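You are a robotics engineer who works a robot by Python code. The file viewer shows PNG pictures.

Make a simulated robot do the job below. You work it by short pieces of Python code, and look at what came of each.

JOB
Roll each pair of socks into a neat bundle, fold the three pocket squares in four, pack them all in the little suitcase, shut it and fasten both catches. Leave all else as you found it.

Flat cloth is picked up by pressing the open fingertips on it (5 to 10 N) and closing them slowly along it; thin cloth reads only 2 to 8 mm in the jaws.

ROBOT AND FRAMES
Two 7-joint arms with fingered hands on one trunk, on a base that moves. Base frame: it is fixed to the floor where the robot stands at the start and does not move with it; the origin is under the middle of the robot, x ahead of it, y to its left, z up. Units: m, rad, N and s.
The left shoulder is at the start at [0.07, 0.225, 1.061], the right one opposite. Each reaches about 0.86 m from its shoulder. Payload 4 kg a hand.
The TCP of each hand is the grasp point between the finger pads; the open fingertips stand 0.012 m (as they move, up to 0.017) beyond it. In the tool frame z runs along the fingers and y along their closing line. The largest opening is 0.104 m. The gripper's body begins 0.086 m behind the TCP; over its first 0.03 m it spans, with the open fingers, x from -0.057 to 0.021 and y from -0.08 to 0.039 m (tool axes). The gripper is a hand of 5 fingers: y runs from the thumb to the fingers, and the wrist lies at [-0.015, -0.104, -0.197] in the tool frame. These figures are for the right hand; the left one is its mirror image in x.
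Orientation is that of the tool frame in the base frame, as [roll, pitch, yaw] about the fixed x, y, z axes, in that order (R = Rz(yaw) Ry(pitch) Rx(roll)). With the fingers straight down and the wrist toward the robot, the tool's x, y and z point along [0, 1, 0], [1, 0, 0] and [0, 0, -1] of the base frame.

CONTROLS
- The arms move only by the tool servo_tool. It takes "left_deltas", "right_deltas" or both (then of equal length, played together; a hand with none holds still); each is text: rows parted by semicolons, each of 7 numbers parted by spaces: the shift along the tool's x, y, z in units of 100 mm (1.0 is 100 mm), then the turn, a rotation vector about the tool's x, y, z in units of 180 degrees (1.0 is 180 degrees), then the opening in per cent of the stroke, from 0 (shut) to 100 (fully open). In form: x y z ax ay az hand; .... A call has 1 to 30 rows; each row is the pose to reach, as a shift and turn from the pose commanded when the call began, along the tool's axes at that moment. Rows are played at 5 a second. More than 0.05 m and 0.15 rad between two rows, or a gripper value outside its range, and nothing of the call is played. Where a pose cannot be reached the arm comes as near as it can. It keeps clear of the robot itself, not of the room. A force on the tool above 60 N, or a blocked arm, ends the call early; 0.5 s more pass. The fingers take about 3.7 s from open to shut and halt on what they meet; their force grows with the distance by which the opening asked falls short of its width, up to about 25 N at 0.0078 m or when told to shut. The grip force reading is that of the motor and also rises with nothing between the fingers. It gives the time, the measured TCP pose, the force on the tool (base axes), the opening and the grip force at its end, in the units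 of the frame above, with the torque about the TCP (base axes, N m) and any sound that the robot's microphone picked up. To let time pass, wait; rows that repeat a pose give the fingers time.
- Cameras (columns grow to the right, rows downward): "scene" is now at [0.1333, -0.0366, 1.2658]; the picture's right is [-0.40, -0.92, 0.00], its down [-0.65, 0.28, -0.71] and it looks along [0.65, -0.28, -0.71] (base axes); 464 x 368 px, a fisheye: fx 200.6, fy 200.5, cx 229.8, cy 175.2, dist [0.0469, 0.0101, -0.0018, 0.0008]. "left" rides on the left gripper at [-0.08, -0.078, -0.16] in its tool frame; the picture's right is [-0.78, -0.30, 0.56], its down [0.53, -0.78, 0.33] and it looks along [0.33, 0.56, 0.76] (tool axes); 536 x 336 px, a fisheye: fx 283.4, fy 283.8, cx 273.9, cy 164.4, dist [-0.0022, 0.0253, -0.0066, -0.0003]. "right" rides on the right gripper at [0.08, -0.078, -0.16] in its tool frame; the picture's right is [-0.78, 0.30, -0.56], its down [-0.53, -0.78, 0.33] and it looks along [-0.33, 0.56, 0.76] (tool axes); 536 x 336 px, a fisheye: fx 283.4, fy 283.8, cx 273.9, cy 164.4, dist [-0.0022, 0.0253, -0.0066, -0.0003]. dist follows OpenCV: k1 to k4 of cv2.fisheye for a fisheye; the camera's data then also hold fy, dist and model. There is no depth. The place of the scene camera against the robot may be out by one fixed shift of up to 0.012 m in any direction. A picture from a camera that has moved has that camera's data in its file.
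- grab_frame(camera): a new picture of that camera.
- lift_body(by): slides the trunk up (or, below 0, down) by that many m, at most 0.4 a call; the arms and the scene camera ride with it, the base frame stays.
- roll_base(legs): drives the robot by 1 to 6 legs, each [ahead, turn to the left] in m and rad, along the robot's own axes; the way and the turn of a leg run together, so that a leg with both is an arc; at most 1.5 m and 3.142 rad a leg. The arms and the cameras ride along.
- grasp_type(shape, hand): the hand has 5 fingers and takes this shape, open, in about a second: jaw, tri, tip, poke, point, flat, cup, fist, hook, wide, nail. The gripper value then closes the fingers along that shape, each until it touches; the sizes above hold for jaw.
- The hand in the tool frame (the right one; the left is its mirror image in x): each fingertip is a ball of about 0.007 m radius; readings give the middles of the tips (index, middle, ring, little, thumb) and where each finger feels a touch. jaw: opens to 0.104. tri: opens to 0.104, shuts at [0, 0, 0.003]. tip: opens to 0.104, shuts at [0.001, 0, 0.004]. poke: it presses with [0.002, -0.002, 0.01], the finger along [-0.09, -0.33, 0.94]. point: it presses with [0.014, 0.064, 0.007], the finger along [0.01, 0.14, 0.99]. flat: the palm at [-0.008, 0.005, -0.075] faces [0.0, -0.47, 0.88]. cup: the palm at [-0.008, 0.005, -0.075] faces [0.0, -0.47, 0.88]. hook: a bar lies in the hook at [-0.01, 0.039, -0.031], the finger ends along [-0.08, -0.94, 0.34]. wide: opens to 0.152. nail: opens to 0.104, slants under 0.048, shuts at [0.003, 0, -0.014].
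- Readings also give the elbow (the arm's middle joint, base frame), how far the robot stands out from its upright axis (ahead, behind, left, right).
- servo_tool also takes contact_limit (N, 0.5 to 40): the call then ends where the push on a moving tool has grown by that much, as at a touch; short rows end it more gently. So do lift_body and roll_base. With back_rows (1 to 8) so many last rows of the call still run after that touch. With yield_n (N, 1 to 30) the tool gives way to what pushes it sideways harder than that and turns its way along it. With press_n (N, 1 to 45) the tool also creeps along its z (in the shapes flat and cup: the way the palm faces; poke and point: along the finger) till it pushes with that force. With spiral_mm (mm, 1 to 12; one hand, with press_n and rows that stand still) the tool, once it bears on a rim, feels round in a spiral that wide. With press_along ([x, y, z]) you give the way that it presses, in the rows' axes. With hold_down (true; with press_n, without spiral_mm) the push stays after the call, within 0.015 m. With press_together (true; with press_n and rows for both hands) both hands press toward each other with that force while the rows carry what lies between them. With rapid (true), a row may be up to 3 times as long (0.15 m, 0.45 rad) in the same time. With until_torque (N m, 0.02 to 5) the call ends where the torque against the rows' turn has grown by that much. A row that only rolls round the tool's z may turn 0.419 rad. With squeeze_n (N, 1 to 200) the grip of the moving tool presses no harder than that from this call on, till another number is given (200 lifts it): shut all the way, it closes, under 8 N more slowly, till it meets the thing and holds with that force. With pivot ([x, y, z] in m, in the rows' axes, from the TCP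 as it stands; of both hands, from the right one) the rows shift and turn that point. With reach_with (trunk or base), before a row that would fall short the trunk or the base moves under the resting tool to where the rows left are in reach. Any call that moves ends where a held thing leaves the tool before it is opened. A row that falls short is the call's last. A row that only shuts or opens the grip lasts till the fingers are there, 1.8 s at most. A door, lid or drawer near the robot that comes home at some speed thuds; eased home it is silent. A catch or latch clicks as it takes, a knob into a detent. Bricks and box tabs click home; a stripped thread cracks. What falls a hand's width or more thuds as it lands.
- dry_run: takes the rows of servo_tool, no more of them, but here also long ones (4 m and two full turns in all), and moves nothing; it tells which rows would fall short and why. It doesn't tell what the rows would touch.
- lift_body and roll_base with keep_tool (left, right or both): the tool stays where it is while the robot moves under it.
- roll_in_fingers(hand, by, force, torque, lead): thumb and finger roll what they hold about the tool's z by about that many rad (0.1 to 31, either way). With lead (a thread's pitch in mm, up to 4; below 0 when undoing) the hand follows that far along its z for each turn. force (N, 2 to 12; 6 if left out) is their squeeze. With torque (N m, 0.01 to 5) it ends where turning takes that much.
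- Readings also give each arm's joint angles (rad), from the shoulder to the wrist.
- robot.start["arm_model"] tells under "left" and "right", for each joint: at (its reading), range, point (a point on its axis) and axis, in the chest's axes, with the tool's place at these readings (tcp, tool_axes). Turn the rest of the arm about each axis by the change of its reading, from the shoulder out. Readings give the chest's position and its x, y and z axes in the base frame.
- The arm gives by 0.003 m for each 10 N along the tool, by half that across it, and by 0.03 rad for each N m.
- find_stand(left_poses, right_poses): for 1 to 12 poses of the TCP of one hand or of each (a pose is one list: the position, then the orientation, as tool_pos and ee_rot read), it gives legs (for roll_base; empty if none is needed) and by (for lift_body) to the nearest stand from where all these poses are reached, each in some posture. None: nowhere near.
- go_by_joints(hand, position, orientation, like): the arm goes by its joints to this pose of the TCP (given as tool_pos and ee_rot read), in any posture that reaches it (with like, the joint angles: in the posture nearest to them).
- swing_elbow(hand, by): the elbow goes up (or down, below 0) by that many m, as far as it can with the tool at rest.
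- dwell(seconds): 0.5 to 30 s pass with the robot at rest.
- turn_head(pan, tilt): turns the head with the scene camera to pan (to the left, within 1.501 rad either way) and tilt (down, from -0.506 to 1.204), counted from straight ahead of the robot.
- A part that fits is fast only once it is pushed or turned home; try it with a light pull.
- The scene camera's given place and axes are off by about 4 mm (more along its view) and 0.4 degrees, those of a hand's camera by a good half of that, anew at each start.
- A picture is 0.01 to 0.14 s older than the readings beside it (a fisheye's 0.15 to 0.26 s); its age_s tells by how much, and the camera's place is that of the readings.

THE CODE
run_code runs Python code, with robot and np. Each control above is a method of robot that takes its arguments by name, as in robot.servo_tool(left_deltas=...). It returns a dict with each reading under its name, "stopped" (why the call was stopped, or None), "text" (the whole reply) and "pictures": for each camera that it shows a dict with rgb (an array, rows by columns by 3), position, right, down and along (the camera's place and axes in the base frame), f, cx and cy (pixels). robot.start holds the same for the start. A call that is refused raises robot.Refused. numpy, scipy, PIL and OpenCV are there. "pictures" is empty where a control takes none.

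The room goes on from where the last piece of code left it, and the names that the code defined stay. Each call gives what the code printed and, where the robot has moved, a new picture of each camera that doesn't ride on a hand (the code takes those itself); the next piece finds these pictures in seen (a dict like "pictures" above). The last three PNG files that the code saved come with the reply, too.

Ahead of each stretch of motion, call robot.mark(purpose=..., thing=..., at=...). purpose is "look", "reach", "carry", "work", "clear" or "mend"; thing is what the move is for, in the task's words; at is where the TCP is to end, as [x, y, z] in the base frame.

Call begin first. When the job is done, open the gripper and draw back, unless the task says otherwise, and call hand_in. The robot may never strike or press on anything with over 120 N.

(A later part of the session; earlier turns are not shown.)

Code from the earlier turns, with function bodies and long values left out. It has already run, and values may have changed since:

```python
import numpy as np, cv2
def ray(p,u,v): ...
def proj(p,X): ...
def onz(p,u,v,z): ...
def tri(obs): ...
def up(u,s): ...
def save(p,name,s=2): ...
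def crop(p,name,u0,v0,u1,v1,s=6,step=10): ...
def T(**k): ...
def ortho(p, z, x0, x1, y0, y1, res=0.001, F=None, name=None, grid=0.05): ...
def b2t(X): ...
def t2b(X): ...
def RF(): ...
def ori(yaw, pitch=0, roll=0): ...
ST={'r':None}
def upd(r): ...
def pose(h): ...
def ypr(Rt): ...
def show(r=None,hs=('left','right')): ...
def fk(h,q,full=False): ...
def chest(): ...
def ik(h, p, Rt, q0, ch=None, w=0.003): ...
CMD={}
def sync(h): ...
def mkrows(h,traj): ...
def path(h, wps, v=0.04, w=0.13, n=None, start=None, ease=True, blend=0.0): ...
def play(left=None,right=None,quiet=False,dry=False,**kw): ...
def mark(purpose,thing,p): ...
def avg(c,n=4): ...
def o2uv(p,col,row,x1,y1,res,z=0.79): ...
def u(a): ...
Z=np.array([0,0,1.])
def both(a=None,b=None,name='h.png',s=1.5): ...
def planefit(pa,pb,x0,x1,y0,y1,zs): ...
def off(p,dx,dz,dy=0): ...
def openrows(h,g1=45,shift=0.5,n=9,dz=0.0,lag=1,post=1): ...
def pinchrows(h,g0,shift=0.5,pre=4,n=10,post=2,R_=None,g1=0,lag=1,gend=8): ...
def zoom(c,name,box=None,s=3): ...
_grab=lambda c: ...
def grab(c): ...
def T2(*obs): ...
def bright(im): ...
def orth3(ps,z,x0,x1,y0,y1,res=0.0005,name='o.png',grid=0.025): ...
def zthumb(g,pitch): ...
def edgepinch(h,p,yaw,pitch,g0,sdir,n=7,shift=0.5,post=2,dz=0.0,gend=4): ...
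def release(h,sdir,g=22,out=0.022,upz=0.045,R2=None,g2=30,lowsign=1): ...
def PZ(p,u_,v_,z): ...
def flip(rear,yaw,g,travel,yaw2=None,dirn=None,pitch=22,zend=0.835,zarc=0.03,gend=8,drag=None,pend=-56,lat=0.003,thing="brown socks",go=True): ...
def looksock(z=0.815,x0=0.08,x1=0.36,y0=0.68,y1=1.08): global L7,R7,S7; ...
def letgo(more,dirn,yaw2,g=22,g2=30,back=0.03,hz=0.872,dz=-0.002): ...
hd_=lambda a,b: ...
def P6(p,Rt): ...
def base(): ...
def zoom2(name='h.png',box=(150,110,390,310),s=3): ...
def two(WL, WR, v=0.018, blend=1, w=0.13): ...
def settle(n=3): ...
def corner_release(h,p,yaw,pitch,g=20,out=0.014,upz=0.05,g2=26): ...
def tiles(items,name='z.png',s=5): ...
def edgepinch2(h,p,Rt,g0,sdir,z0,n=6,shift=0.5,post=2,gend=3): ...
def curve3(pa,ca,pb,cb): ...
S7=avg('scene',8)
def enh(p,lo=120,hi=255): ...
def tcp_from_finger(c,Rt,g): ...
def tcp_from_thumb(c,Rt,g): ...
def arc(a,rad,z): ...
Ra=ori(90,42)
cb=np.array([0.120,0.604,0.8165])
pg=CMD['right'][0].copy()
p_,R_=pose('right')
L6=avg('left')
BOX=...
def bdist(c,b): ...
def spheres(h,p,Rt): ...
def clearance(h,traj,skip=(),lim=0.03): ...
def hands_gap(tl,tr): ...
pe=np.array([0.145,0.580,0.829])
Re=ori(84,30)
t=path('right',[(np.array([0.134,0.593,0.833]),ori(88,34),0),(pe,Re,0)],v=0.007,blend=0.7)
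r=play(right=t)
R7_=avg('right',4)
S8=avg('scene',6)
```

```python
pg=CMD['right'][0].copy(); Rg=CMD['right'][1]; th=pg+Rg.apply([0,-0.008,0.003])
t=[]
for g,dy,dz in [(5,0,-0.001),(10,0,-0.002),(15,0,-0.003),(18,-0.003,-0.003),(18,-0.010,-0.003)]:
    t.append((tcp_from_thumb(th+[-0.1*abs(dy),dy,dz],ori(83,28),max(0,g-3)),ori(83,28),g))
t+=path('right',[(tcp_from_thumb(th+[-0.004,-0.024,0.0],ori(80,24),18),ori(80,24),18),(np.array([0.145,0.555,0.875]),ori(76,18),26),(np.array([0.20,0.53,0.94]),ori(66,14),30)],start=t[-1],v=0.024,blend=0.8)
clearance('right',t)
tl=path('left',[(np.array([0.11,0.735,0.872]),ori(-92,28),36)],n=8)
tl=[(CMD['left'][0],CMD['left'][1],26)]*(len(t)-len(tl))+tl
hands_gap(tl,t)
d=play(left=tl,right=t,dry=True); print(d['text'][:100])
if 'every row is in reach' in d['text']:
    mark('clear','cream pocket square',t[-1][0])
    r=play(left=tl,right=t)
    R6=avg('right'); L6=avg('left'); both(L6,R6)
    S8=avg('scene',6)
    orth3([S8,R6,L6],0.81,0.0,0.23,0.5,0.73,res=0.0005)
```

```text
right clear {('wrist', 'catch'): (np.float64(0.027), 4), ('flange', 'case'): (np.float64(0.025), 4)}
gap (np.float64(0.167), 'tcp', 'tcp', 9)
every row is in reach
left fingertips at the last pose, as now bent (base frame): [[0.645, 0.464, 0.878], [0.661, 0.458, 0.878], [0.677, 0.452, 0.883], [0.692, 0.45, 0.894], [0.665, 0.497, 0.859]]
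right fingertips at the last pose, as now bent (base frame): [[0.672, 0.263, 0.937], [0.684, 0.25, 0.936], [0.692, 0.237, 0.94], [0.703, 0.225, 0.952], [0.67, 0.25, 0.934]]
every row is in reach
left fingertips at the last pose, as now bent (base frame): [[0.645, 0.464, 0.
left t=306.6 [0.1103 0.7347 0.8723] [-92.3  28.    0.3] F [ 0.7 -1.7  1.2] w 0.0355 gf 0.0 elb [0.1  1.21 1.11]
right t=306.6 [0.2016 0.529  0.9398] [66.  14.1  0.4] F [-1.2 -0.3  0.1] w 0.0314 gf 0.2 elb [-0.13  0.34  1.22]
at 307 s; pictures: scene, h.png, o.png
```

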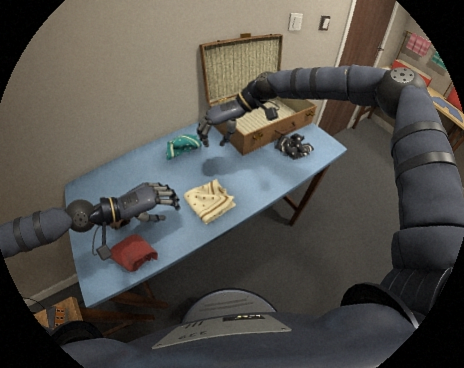

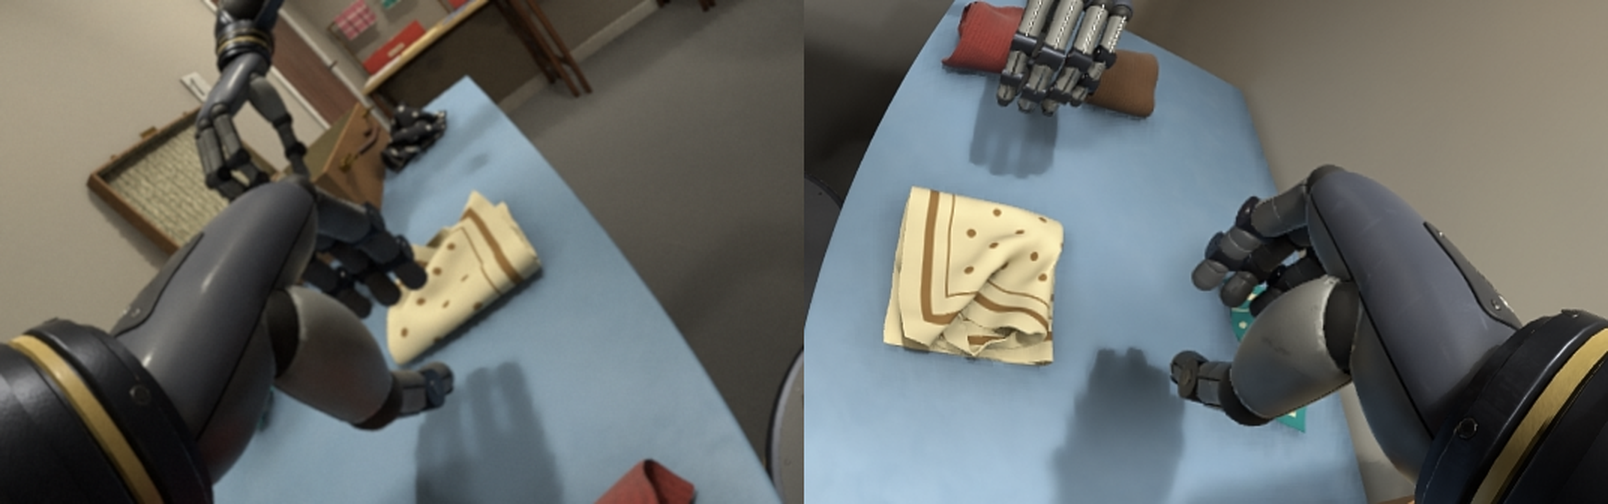

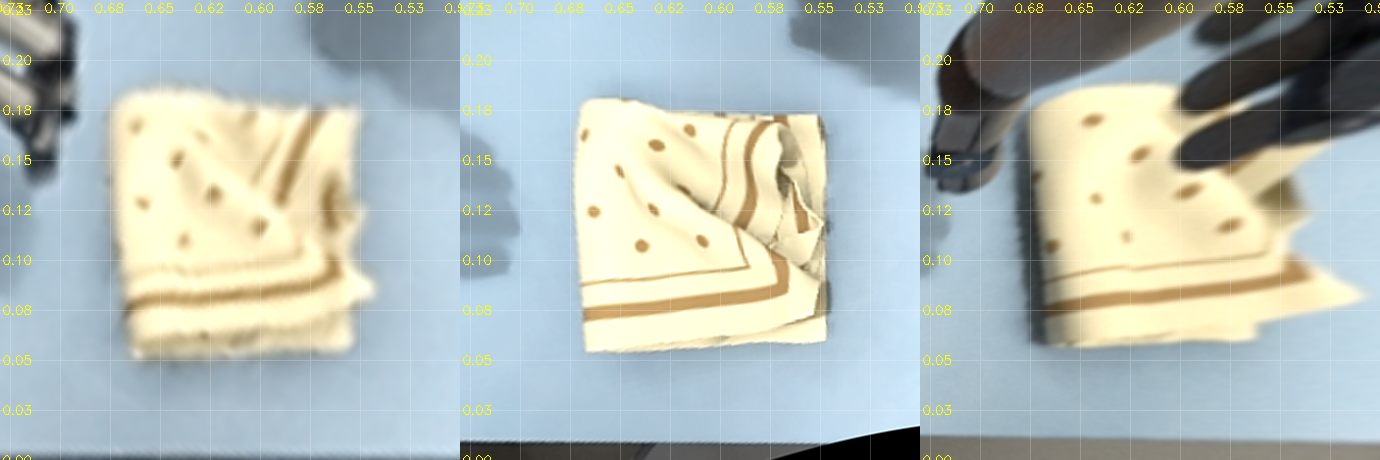

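```python
def scoop(c0,c1,Rt,g0,n=6,post=2):
    # thumb centre slides from c0 to c1 while the fingers close
    rows=[]
    for k in range(1,n+1+post):
        f=min(k,n)/n; g=g0*(1-f); fl=min(max(k-0.7,0),n)/n; gs=max(g0*(1-fl),4)
        rows.append((tcp_from_thumb(np.array(c0)*(1-fl)+np.array(c1)*fl,Rt,gs),Rt,g))
    return rows
Rl=ori(-90,36)
c0=np.array([0.120,0.683,0.8088]); c1=np.array([0.120,0.663,0.8088])
pa=tcp_from_thumb(c0,Rl,28)
tl=path('left',[(pa+[0,0.012,0.022],Rl,30),(pa,Rl,28)],v=0.018,blend=0.8)
tr=path('right',[(np.array([0.33,0.50,0.93]),ori(55,14),30)],n=len(tl))
tl+=scoop(c0,c1,Rl,28); tr+=[tr[-1]]*(len(tl)-len(tr))
clearance('left',tl); clearance('right',tr); hands_gap(tl,tr)
t2=path('left',[(np.array([0.122,0.652,0.86]),Rl,0),(np.array([0.135,0.645,0.915]),ori(-90,34),0)],start=tl[-1],v=0.016,blend=1)
t3=path('left',[(np.array([0.385,0.77,0.93]),ori(-90,34),0),(np.array([0.385,0.86,0.826]),ori(-90,38),0)],start=t2[-1],v=0.045)
d=play(left=(tl+t2+t3)[::2],dry=True); print(d['text'][:100])
d2=play(right=tr,dry=True); print(d2['text'][:100])
if 'every row is in reach' in d['text'] and 'every row is in reach' in d2['text']:
    mark('reach','cream pocket square',tl[-1][0])
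    r=play(left=tl,right=tr,squeeze_n=10)
    L6=avg('left'); 
    mark('carry','cream pocket square',(0.385,0.86,0.826))
    r=play(left=t2)
    L7=avg('left'); R6=avg('right'); both(L7,R6); tiles([(L6,(170,110,370,290)),(L7,(170,110,370,290))],s=3)
```

```text
left clear {('thb', 'table'): (np.float64(0.028), 11)}
right clear {}
gap (np.float64(0.175), 'tcp', 'tcp', 0)
every row is in reach
left fingertips at the last pose, as now bent (base frame): [[0.946, 0.482, 0.84], [0.962, 0.476, 0.84], [0.979, 0.472, 0.843], [0.995, 0.473, 0.854], [0.968, 0.52, 0.809]]
every row is in reach
left fingertips at the last pose, as now bent (base frame): [[0.946, 0.482, 0.
every row is in reach
right fingertips at the last pose, as now bent (base frame): [[0.799, 0.2, 0.931], [0.809, 0.187, 0.931], [0.818, 0.172, 0.935], [0.825, 0.16, 0.946], [0.767, 0.17, 0.921]]
every row is in reach
right fingertips at the last pose, as now bent (base frame): [[0.799, 0.2, 0.9
left t=310.5 [0.1203 0.6565 0.8175] [-90.1  36.1   0.2] F [-1.7 -0.6  0.3] w 0.0084 gf 10.2 elb [0.11 1.15 1.01]
right t=310.5 [0.3312 0.4989 0.9288] [55.  14.1  0.1] F [ 0.5 -0.6  0.6] w 0.0314 gf 0.0 elb [-0.04  0.43  1.14]
left t=312.4 [0.1347 0.6447 0.9154] [-90.1  34.3   0.4] F [ 0.9 -1.8  0.2] w 0.007 gf 9.7 elb [0.15 1.13 1.14]
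at 313 s; pictures: scene, h.png, z.png
```

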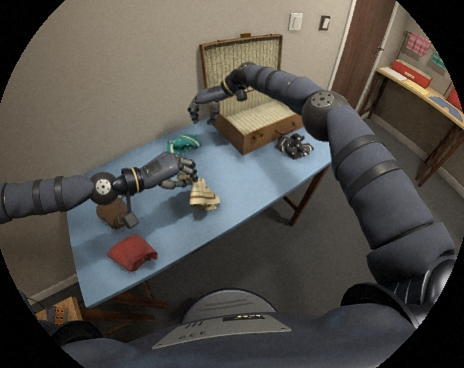

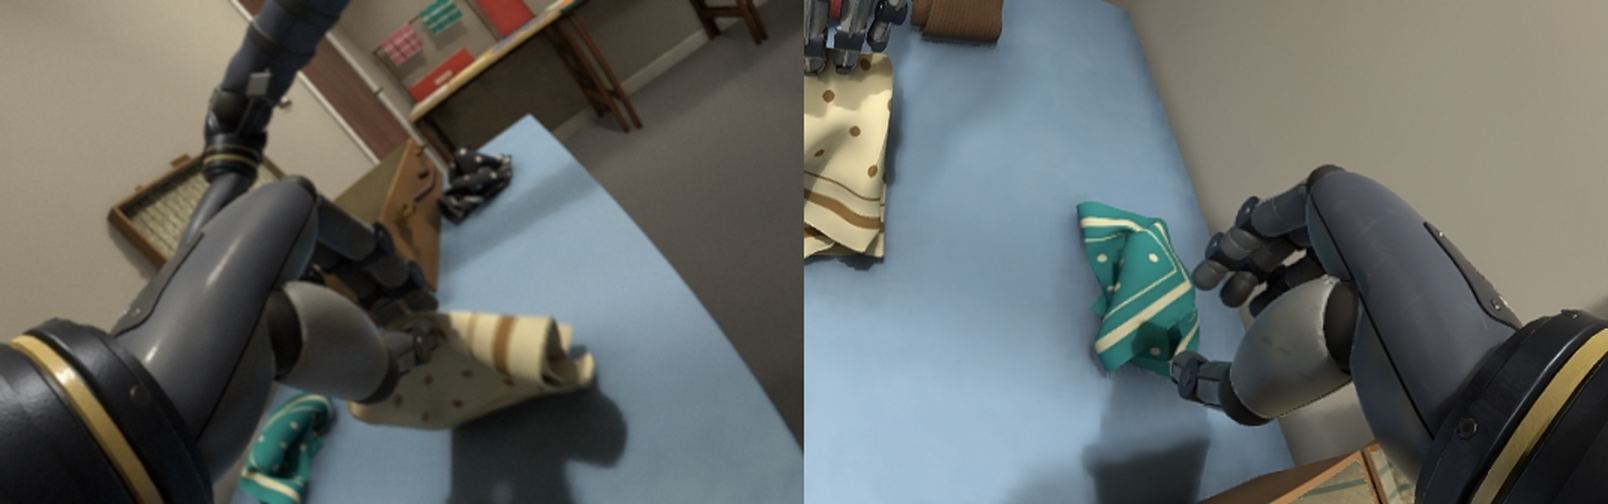

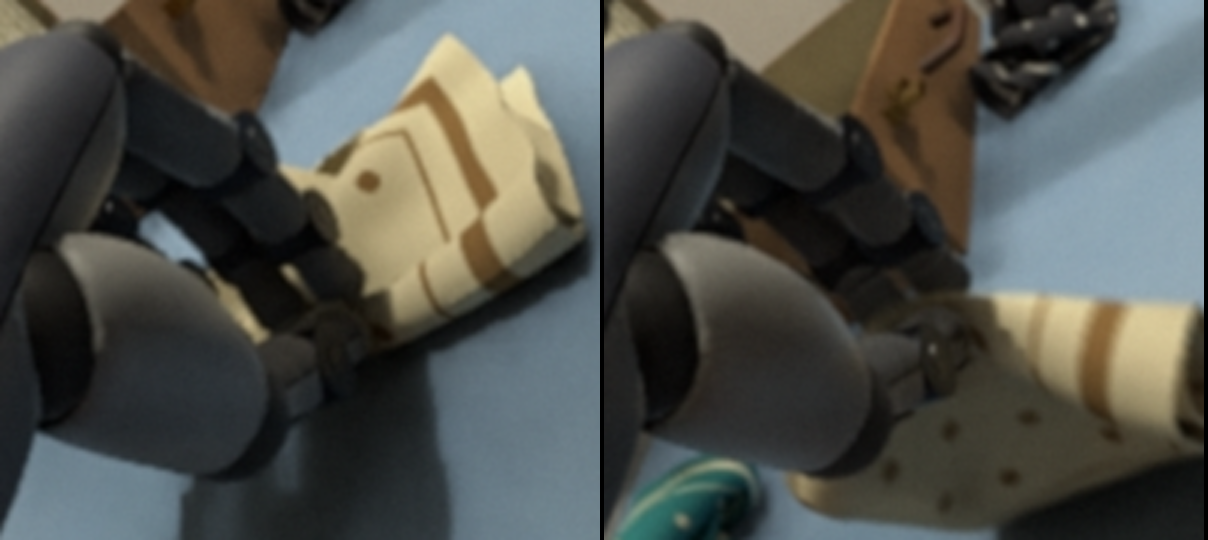

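```python
S8=avg('scene',4)
crop(S8,'c.png',165,145,245,225,s=10,step=10)
crop(R6,'a.png',0,0,120,190,s=5,step=10)
```

```text
at 313 s; pictures: c.png, a.png
```

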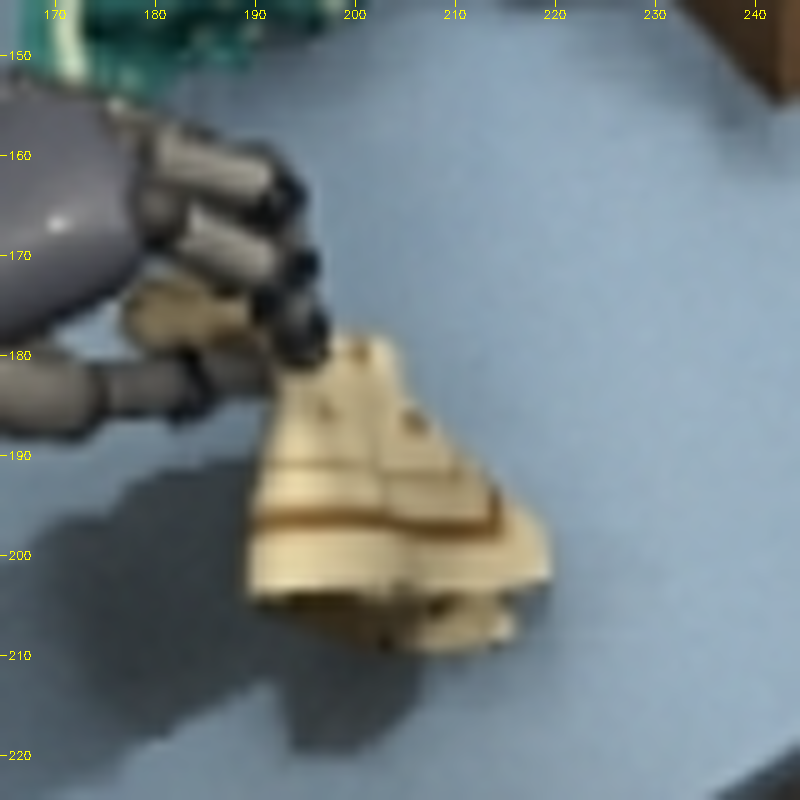

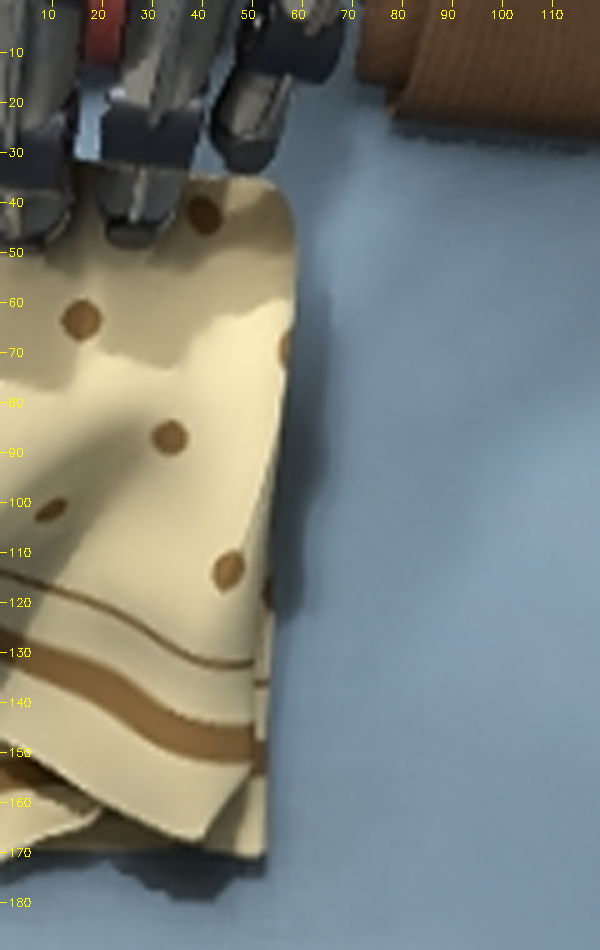

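```python
def letout(h,p,Rt,sdir,g=20,out=0.026,R2=None,upz=0.05,g2=28,dz=0.0):
    # thumb stays low and slides out along sdir while the fingers lift
    th=np.array(p)+Rt.apply([0,-0.011,0.003]); t=[]
    for f,o in [(0.3,0),(0.6,0.001),(0.9,0.004),(1,0.011),(1,0.019),(1,out)]:
        t.append((tcp_from_thumb(th+u(sdir)*o+Z*dz*min(1,o/0.004),Rt,max(5,g*f-2)),Rt,max(g*f,8)))
    t+=path(h,[(t[-1][0]+u(sdir)*0.006+Z*0.02,Rt,g),(t[-1][0]+u(sdir)*0.008+Z*upz,R2 or Rt,g2)],start=t[-1],v=0.022,blend=0.7)
    return t
Rl=ori(-90,36)
W=[(np.array([0.15,0.67,0.935]),Rl,0),(np.array([0.26,0.76,0.938]),Rl,0),(np.array([0.385,0.785,0.935]),Rl,0)]
t=path('left',W,v=0.03,blend=1.2)
t+=path('left',[(np.array([0.385,0.80,0.91]),Rl,0),(np.array([0.385,0.838,0.878]),Rl,0),(np.array([0.385,0.86,0.842]),Rl,0),(np.array([0.385,0.868,0.8185]),Rl,0)],start=t[-1],v=0.017,blend=0.8)
clearance('left',t)
r=play(left=t)
mark('clear','cream pocket square',(0.385,0.90,0.88))
t=letout('left',CMD['left'][0],Rl,90,R2=ori(-90,28))
r=play(left=t)
L6=avg('left'); R6=avg('right'); both(L6,R6); S8=avg('scene',6)
orth3([S8,R6,L6],0.81,0.28,0.5,0.68,0.92,res=0.0005)
```

```text
left clear {('thb', 'table'): (np.float64(0.03), 21)}
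left t=317.4 [0.3855 0.8676 0.8201] [-90.2  36.    0.3] F [ 0.5 -2.5  3.1] w 0.007 gf 9.9 elb [0.11 1.14 0.99]
left t=319.8 [0.385  0.8966 0.8737] [-90.2  28.    0.3] F [-1. -2.  1.] w 0.0287 gf 0.0 elb [0.1  1.17 1.03]
at 320 s; pictures: scene, h.png, o.png
```

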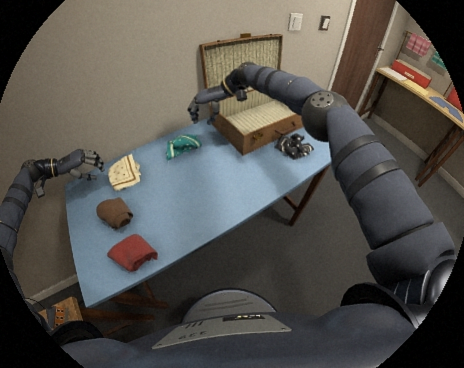

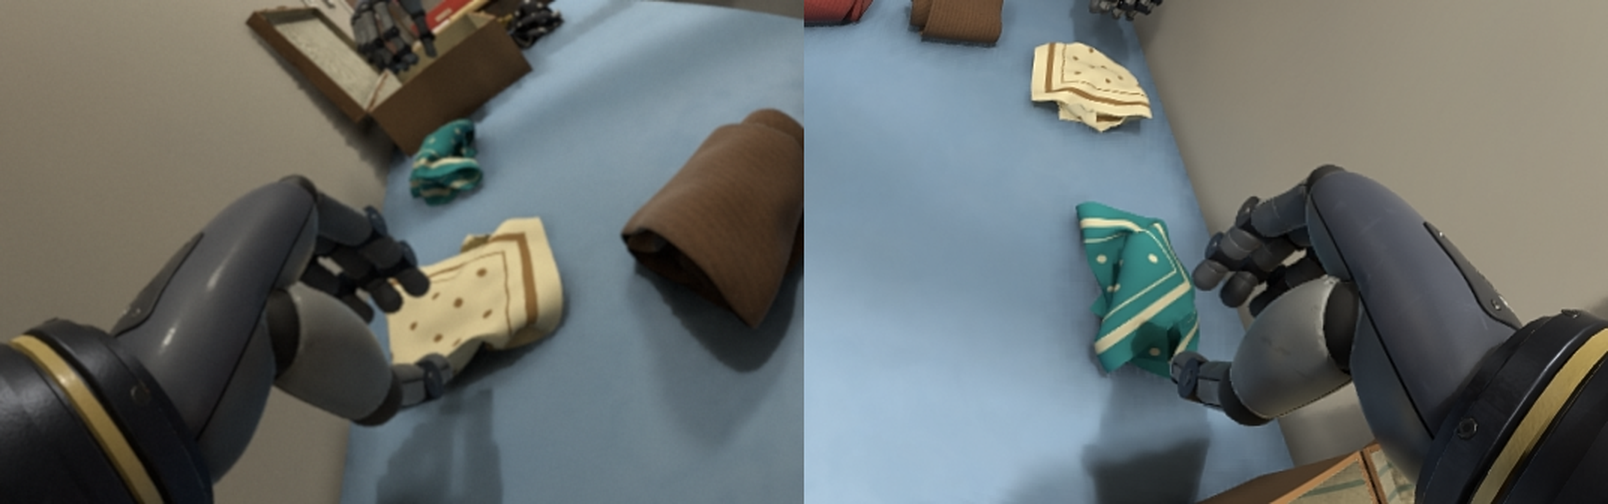

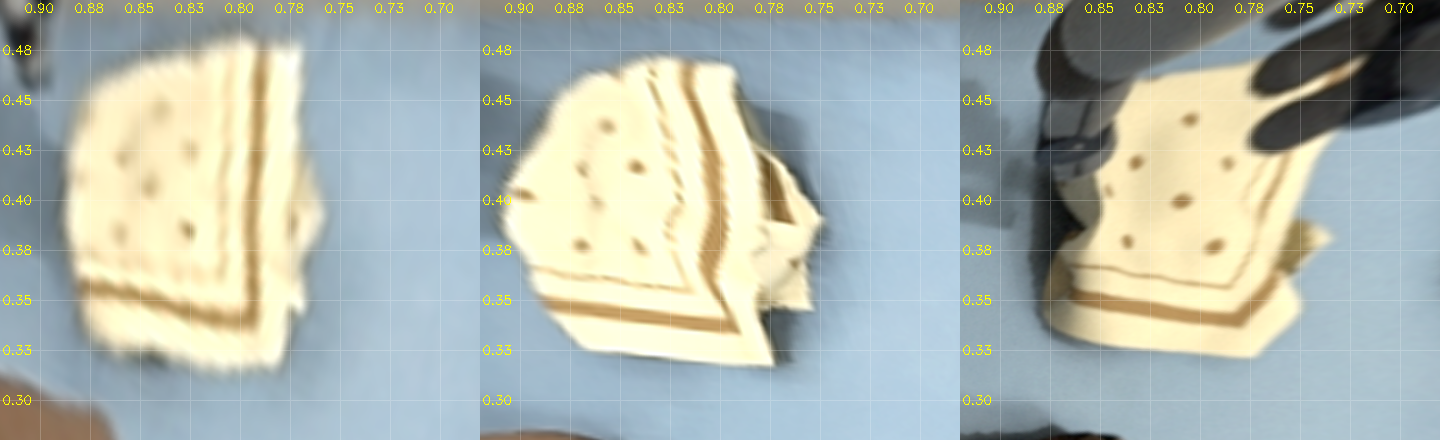

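```python
R6=avg('right',6); L6=avg('left',6)
tiles([(R6,(140,15,245,100)),(L6,(245,130,390,260))],s=7)
crop(R6,'a.png',165,120,290,270,s=7,step=10)
crop(L6,'b.png',262,68,332,145,s=12,step=5)
```

```text
at 320 s; pictures: z.png, a.png, b.png
```

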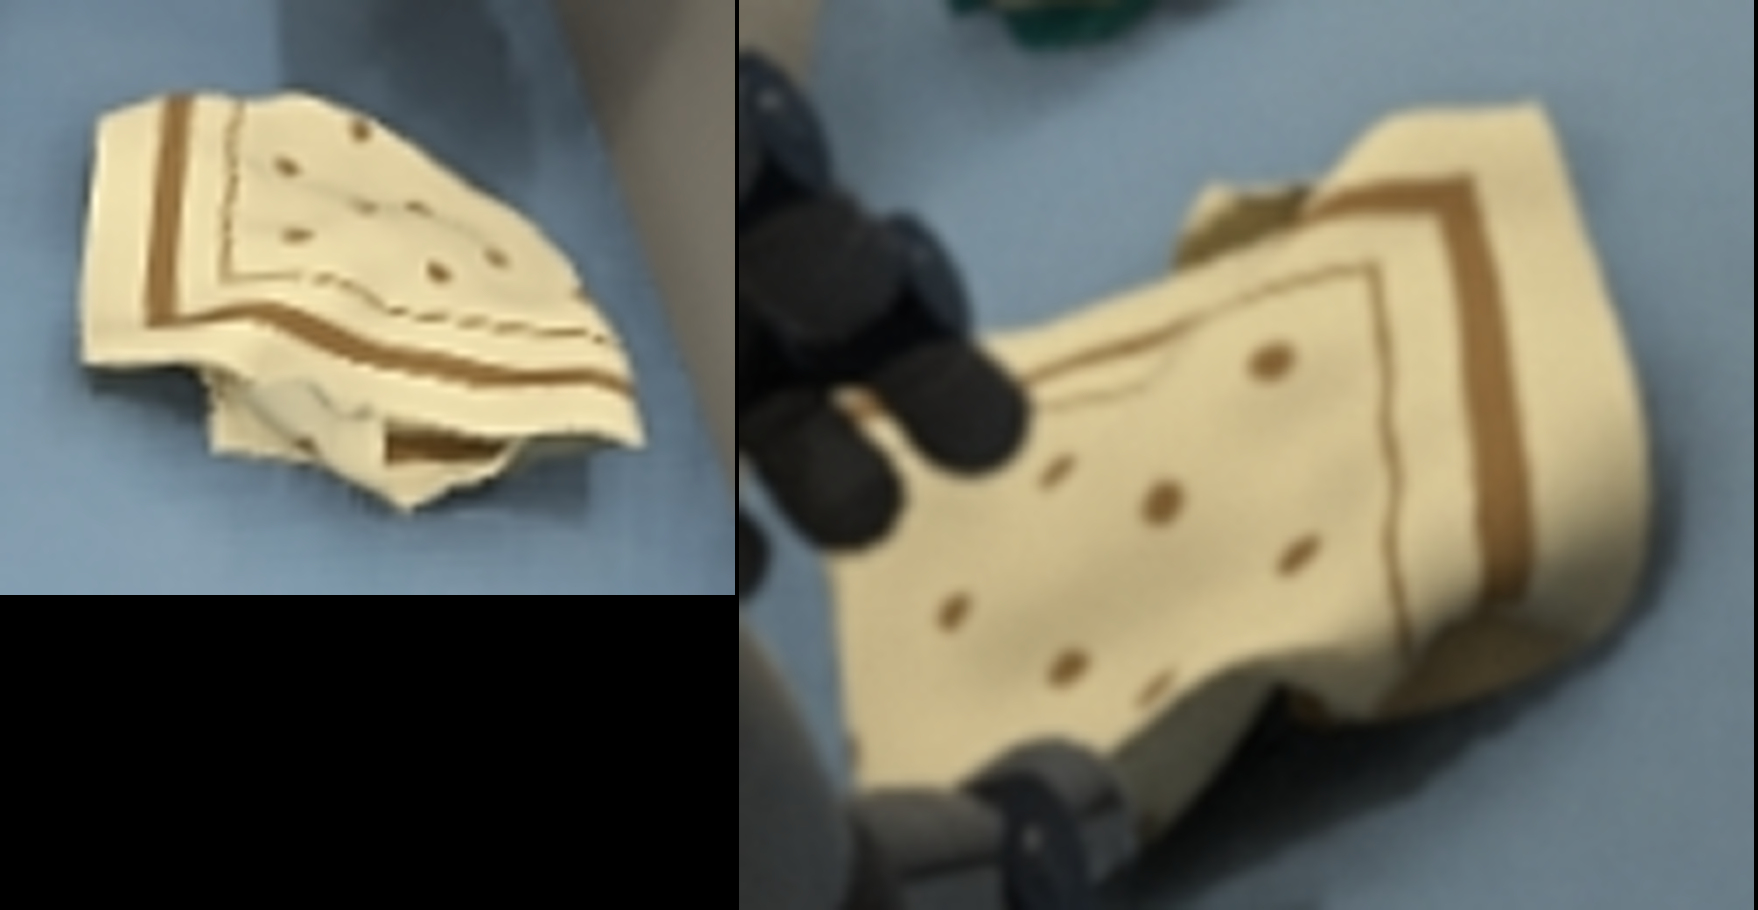

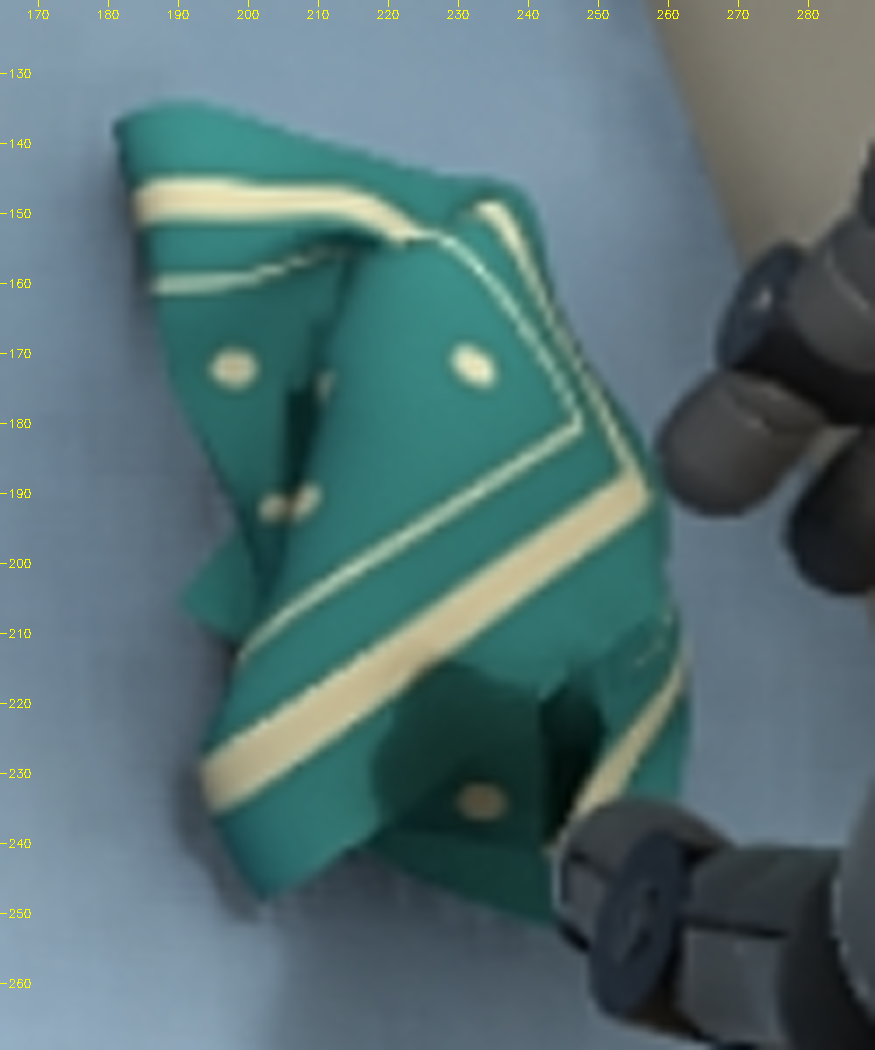

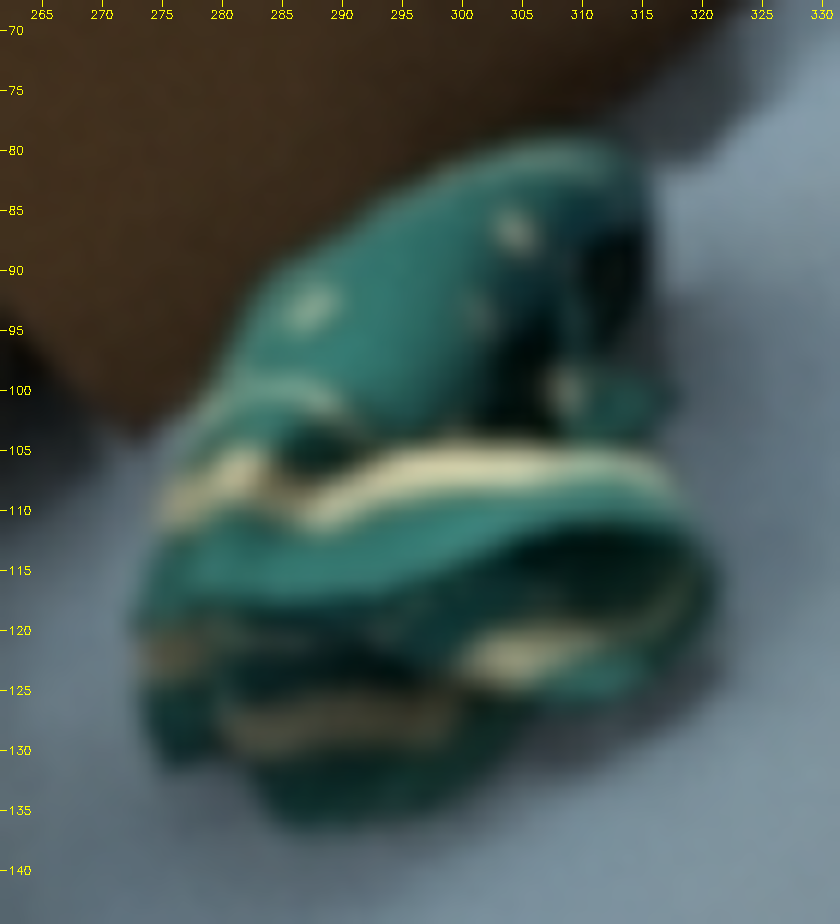

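```python
S8=avg('scene',8)
crop(S8,'c.png',160,125,208,165,s=18,step=5)
crop(R6,'a.png',200,165,275,260,s=10,step=5)
dt=T2((R6,232,171.5),(L6,287.5,93.3))
for z in (0.83,0.845):
    for uv in [(256,189),(247.5,181),(202,248),(232,228),(250,214),(260,206)]:
        X=b2t(onz(R6,*uv,z)); print(z,uv,np.round(X,3),np.round(proj(S8,t2b(X)),1),np.round(proj(L6,t2b(X)),1))
```

```text
[0.3785 0.5809 0.8507] [0.0006 0.0006]
0.83 (256, 189) [0.423 0.57  0.83 ] [179.3 136.5] [275.2 114.9]
0.83 (247.5, 181) [0.414 0.581 0.83 ] [177.7 138.8] [279.3 114.1]
0.83 (202, 248) [0.331 0.507 0.83 ] [204.  142.9] [312.1  75.3]
0.83 (232, 228) [0.372 0.524 0.83 ] [195.1 138.8] [295.9  90.3]
0.83 (250, 214) [0.402 0.538 0.83 ] [188.6 136.2] [283.9 102. ]
0.83 (260, 206) [0.42  0.547 0.83 ] [184.6 134.6] [276.3 109.6]
0.845 (256, 189) [0.409 0.562 0.845] [181.8 134.7] [276.  102.7]
0.845 (247.5, 181) [0.4   0.572 0.845] [180.3 136.9] [279.9 101.7]
0.845 (202, 248) [0.323 0.504 0.845] [205.6 140.7] [310.6  66.4]
0.845 (232, 228) [0.361 0.519 0.845] [197.  136.9] [295.5  80.3]
0.845 (250, 214) [0.389 0.533 0.845] [190.7 134.4] [284.2  91.1]
0.845 (260, 206) [0.406 0.541 0.845] [186.9 132.9] [277.   98.1]
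at 320 s; pictures: c.png, a.png
```

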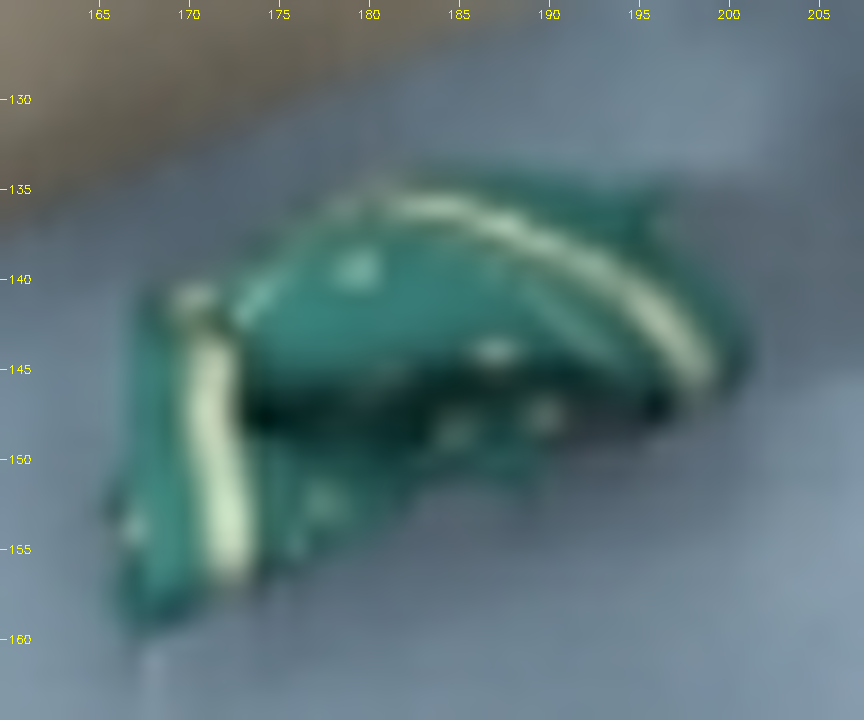

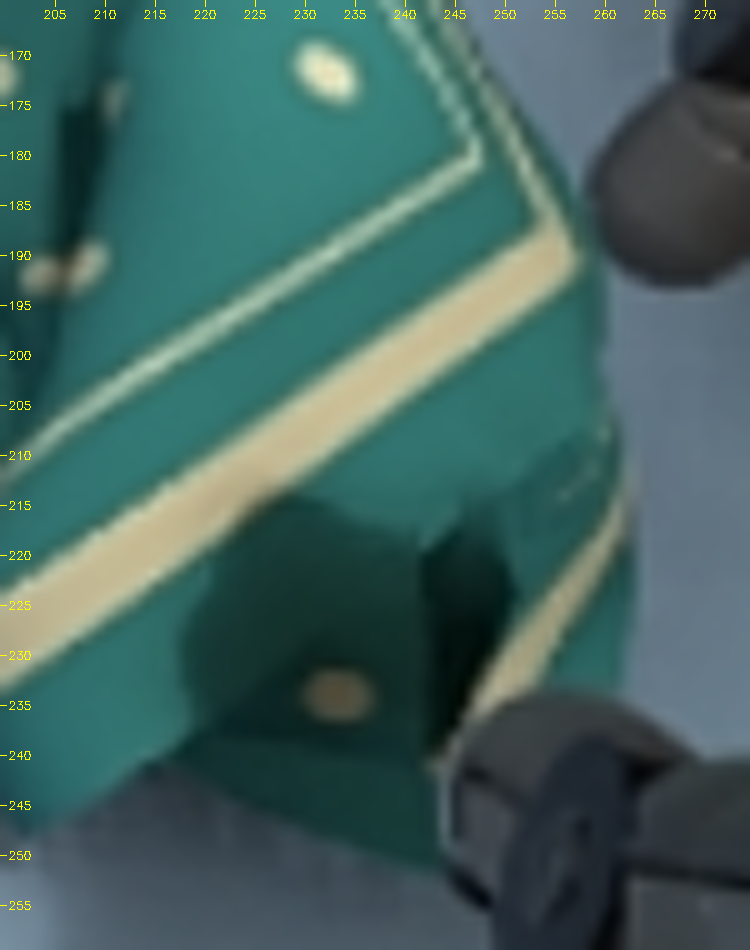

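```python
c=curve3(R6,[(255,189),(247,195),(240,200),(225,211.5),(210,222.5),(197,231)],S8,[(178,136),(180,135.7),(184,136),(187.5,137),(192,139.3),(196,142.3),(199,145.5)])
T2((R6,232,171.5),(S8,179.5,139.5)); T2((R6,208,191),(S8,187,144)); T2((R6,198,172),(S8,177.3,152.3))
```

```text
[0.414  0.566  0.8378] 0.0
[0.3942 0.5557 0.8436] 0.0
[0.3816 0.5494 0.8449] 0.0
[0.3619 0.5391 0.8404] 0.0
[0.3463 0.5315 0.832 ] 0.0
[0.3349 0.527  0.8236] 0.0008
[0.3811 0.5828 0.8489] [0.0015 0.0015]
[0.3531 0.5657 0.8369] [0.0023 0.0023]
[0.3662 0.6067 0.8058] [0.0025 0.0025]
at 320 s; pictures: none, as the robot has not moved
```

```python
qL=np.array(ST['r']['left_joint angles'])
Rg=ori(-70,-42); pg=np.array([0.40,0.548,0.84])
clearance('left',[(pg+[0.004,-0.02,0],Rg,30)],lim=0.06)
for hd in (-26,-35,-42,-50,-58):
    res=ik('left',pg+[0.004,-0.015,0],Rg,qL,ch=(-0.303,0.806,np.radians(hd),1.14))
    print(hd,res)
print(robot.find_stand(left_poses=[P6(pg,Rg)]))
# lid position
PZ(S8,200,45,1.13)
```

```text
left clear {('wrist', 'lid'): (np.float64(0.02), 0), ('wrist', 'wall'): (np.float64(0.041), 0), ('flange', 'lid'): (np.float64(0.031), 0), ('flange', 'wall'): (np.float64(0.048), 0), ('palm', 'case'): (np.float64(0.046), 0), ('palm', 'lid'): (np.float64(0.034), 0), ('palm', 'wall'): (np.float64(0.049), 0), ('knI', 'case'): (np.float64(0.028), 0), ('knI', 'lid'): (np.float64(0.031), 0), ('knL', 'case'): (np.float64(0.045), 0), ('knL', 'lid'): (np.float64(0.047), 0), ('knL', 'wall'): (np.float64(0.04), 0)}
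-26 (array([ 1.46069593, -0.18752308, -1.58285511,  0.12565797,  1.49842055,
       -1.34907023, -0.45267498]), np.float64(0.07835796195259159), np.float64(0.19447137022691696), array([0.10915092, 0.76512512, 1.10459846]))
-35 (array([ 1.45808023, -0.02468212, -1.57590293,  0.12585172,  1.51172485,
       -1.4008766 , -0.45851342]), np.float64(0.054894021339510664), np.float64(0.136450478425217), array([0.13529728, 0.73956149, 1.10289594]))
-42 (array([ 1.4532851 ,  0.10812154, -1.57245911,  0.12627102,  1.52501631,
       -1.43863241, -0.46890209]), np.float64(0.03725078300795501), np.float64(0.09254322582447483), array([0.15376629, 0.71881322, 1.10129415]))
-50 (array([ 1.44384058,  0.26716747, -1.56255302,  0.12741801,  1.53655722,
       -1.47829027, -0.48736985]), np.float64(0.018161251416981283), np.float64(0.04503052294851468), array([0.17262698, 0.69492205, 1.09923189]))
-58 (array([ 1.42791941,  0.4547193 , -1.53922976,  0.17161675,  1.53826584,
       -1.51382695, -0.49137742]), np.float64(0.0008300369570414821), np.float64(0.0020774392648884856), array([0.19275944, 0.6770731 , 1.09718894]))
{'stopped': None, 'text': 'legs: [[0.0, -0.588], [0.2704, 0.0], [0.0, 0.588]]\nby: 0.0', 'legs': [[0.0, -0.588], [0.2704, 0.0], [0.0, 0.588]], 'by': 0.0, 'pictures': {}}
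[0.5291 0.39   1.13  ]
at 320 s; pictures: scene
```

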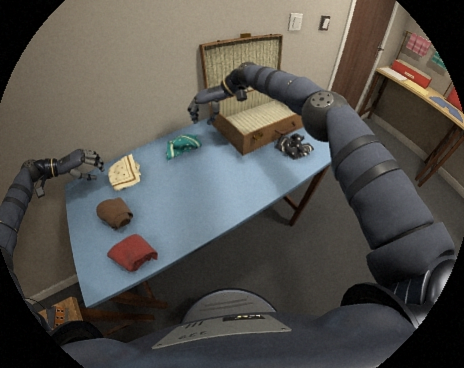

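```python
BOX['lid']=((0.445,0.0,0.9),(0.53,0.415,1.14))
c=curve3(L6,[(280,117.5),(290,117.3),(298,115),(305,112),(311,111),(317,112.5)],R6,[(238,146),(225,143.5),(215,141),(203,137),(192,134),(185,135),(181,138)])
c=curve3(L6,[(290,110),(297,107),(305,106),(312,106.5)],R6,[(224,153),(214,149),(200,148),(190,148),(184,149)])
PZ(L6,310,126,0.803);PZ(L6,290,136,0.802)
```

```text
[0.406  0.6249 0.8392] 0.0001
[0.3919 0.6323 0.832 ] 0.0
[0.3788 0.6373 0.8291] 0.0001
[0.3669 0.6412 0.8279] 0.0001
[0.3582 0.6453 0.8251] 0.0
[0.3521 0.649  0.8189] 0.0001
[0.3872 0.6151 0.8355] 0.0006
[0.375  0.6197 0.8345] 0.0
[0.3636 0.6234 0.8293] 0.0
[0.355  0.627  0.8231] 0.0
[0.3752 0.6383 0.803 ]
[0.4146 0.6218 0.802 ]
at 320 s; pictures: none, as the robot has not moved
```

```python
Rl=ori(-100,32)
c0=np.array([0.373,0.668,0.818]); c1=np.array([0.367,0.633,0.8165])
pa=tcp_from_thumb(c0,Rl,34)
tl=path('left',[(np.array([0.38,0.80,0.885]),ori(-95,29),32),(pa+[0.003,0.025,0.035],Rl,34),(pa,Rl,34)],v=0.03,blend=1)
tr=path('right',[(np.array([0.24,0.47,0.96]),ori(58,14),30),(np.array([0.13,0.45,0.99]),ori(60,14),30)],n=len(tl),blend=1)
clearance('left',tl); clearance('right',tr); hands_gap(tl,tr)
d=play(left=tl+[(tcp_from_thumb(c1,Rl,34),Rl,34)],right=tr+[tr[-1]],dry=True); print(d['text'][:100])
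if 'every row is in reach' in d['text']:
    mark('reach','green pocket square',tcp_from_thumb(c1,Rl,5))
    r=play(left=tl,right=tr)
    L6=avg('left',4); crop(L6,'a.png',200,120,380,290,s=5,step=10)
```

```text
left clear {}
right clear {}
gap (np.float64(0.264), 'tcp', 'tcp', 6)
every row is in reach
left fingertips at the last pose, as now bent (base frame): [[0.838, 0.264, 0.841], [0.852, 0.254, 0.842], [0.868, 0.248, 0.846], [0.883, 0.244, 0.857], [0.863, 0.293, 0.819]]
right fingertips at the last pose, as now bent (base frame): [[0.592, 0.224, 0.991], [0.604, 0.211, 0.991], [0.614, 0.198, 0.995], [0.622, 0.186, 1.007], [0.563, 0.191, 0.981]]
every row is in reach
left fingertips at the last pose, as now bent (base frame): [[0.838, 0.264, 0.
left t=322.3 [0.3691 0.6474 0.8358] [-100.1   32.1    0.3] F [-0.9 -2.7  2.8] w 0.035 gf 0.0 elb [0.15 1.   0.99]
right t=322.3 [0.1316 0.4485 0.99  ] [60.1 14.3  0.1] F [0.8 0.1 0.4] w 0.0314 gf 0.1 elb [-0.23  0.28  1.23]
at 322 s; pictures: scene, a.png
```

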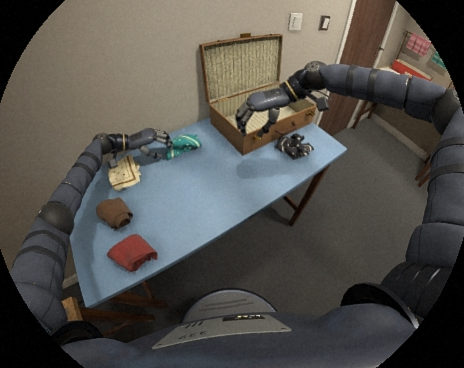

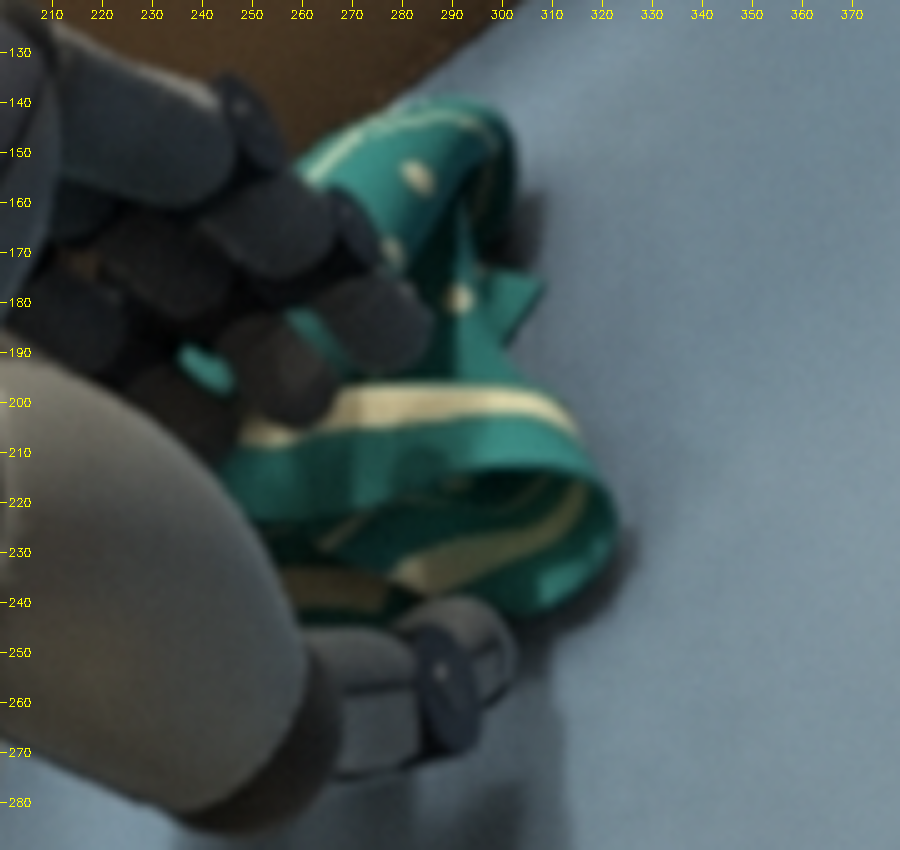

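```python
c1=np.array([0.365,0.634,0.8165])
tl=path('left',[(tcp_from_thumb(c1,Rl,34),Rl,30)],v=0.012)
tl+=scoop(c1,c1+[0,-0.002,0.009],Rl,28,n=5,post=2)
r=play(left=tl,squeeze_n=12)
W=[(np.array([0.36,0.628,0.89]),ori(-98,28),0),(np.array([0.31,0.63,0.99]),ori(-85,22),0),(np.array([0.22,0.64,1.09]),ori(-60,22),0)]
mark('carry','green pocket square',W[-1][0])
t=path('left',W,v=0.028,blend=1.2); clearance('left',t); hands_gap(t,[(CMD['right'][0],CMD['right'][1],0)])
r=play(left=t)
L6=avg('left',2); R6=avg('right',2); both(L6,R6)
```

```text
left t=325.0 [0.3636 0.6251 0.8343] [-100.1   32.     0.3] F [-1.1 -2.7 -0.2] w 0.0103 gf 12.3 elb [0.15 0.98 0.99]
left clear {}
gap (np.float64(0.162), 'tcp', 'knI', 11)
left t=328.4 [0.2188 0.6388 1.0899] [-60.6  22.2   0.5] F [ 0.9 -1.6  0. ] w 0.0061 gf 12.1 elb [0.17 1.09 1.15]
at 329 s; pictures: scene, h.png
```

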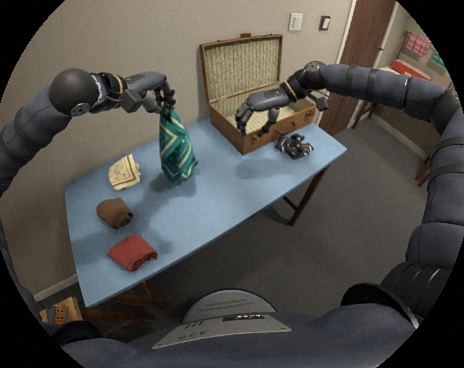

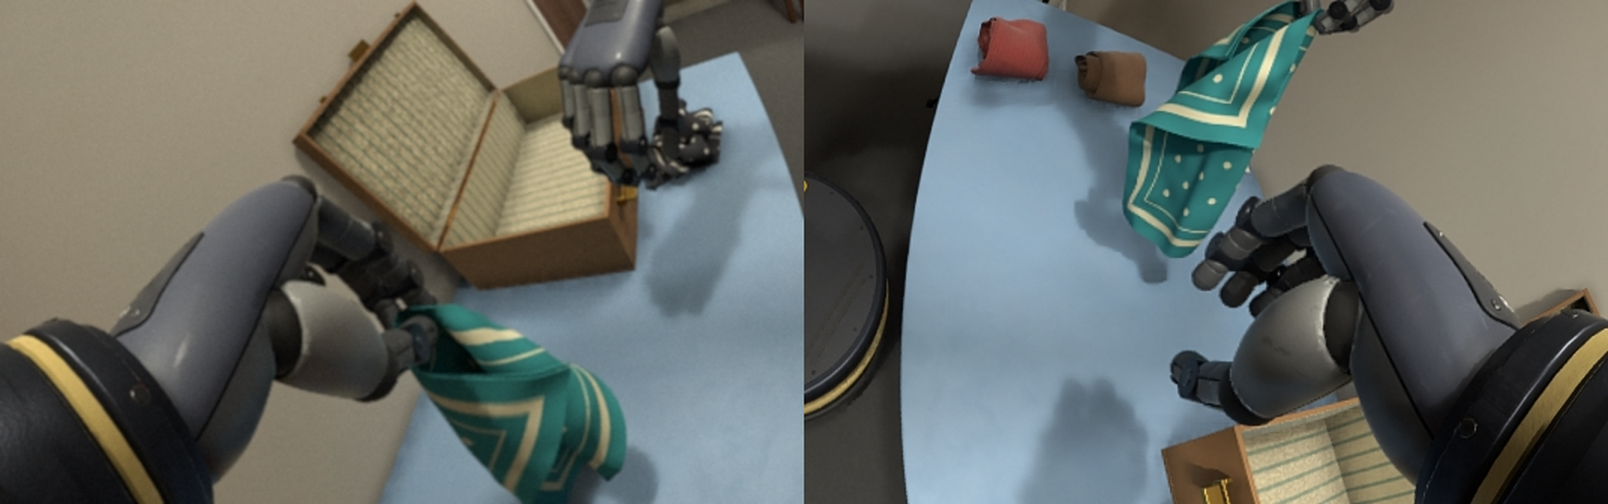

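```python
mark('look','room for the turn',CMD['left'][0])
r=robot.turn_head(pan=1.15,tilt=0.45); upd(r)
S9=grab('scene'); save(S9,'s.png',2)
```

```text
at 330 s; pictures: scene, s.png
```

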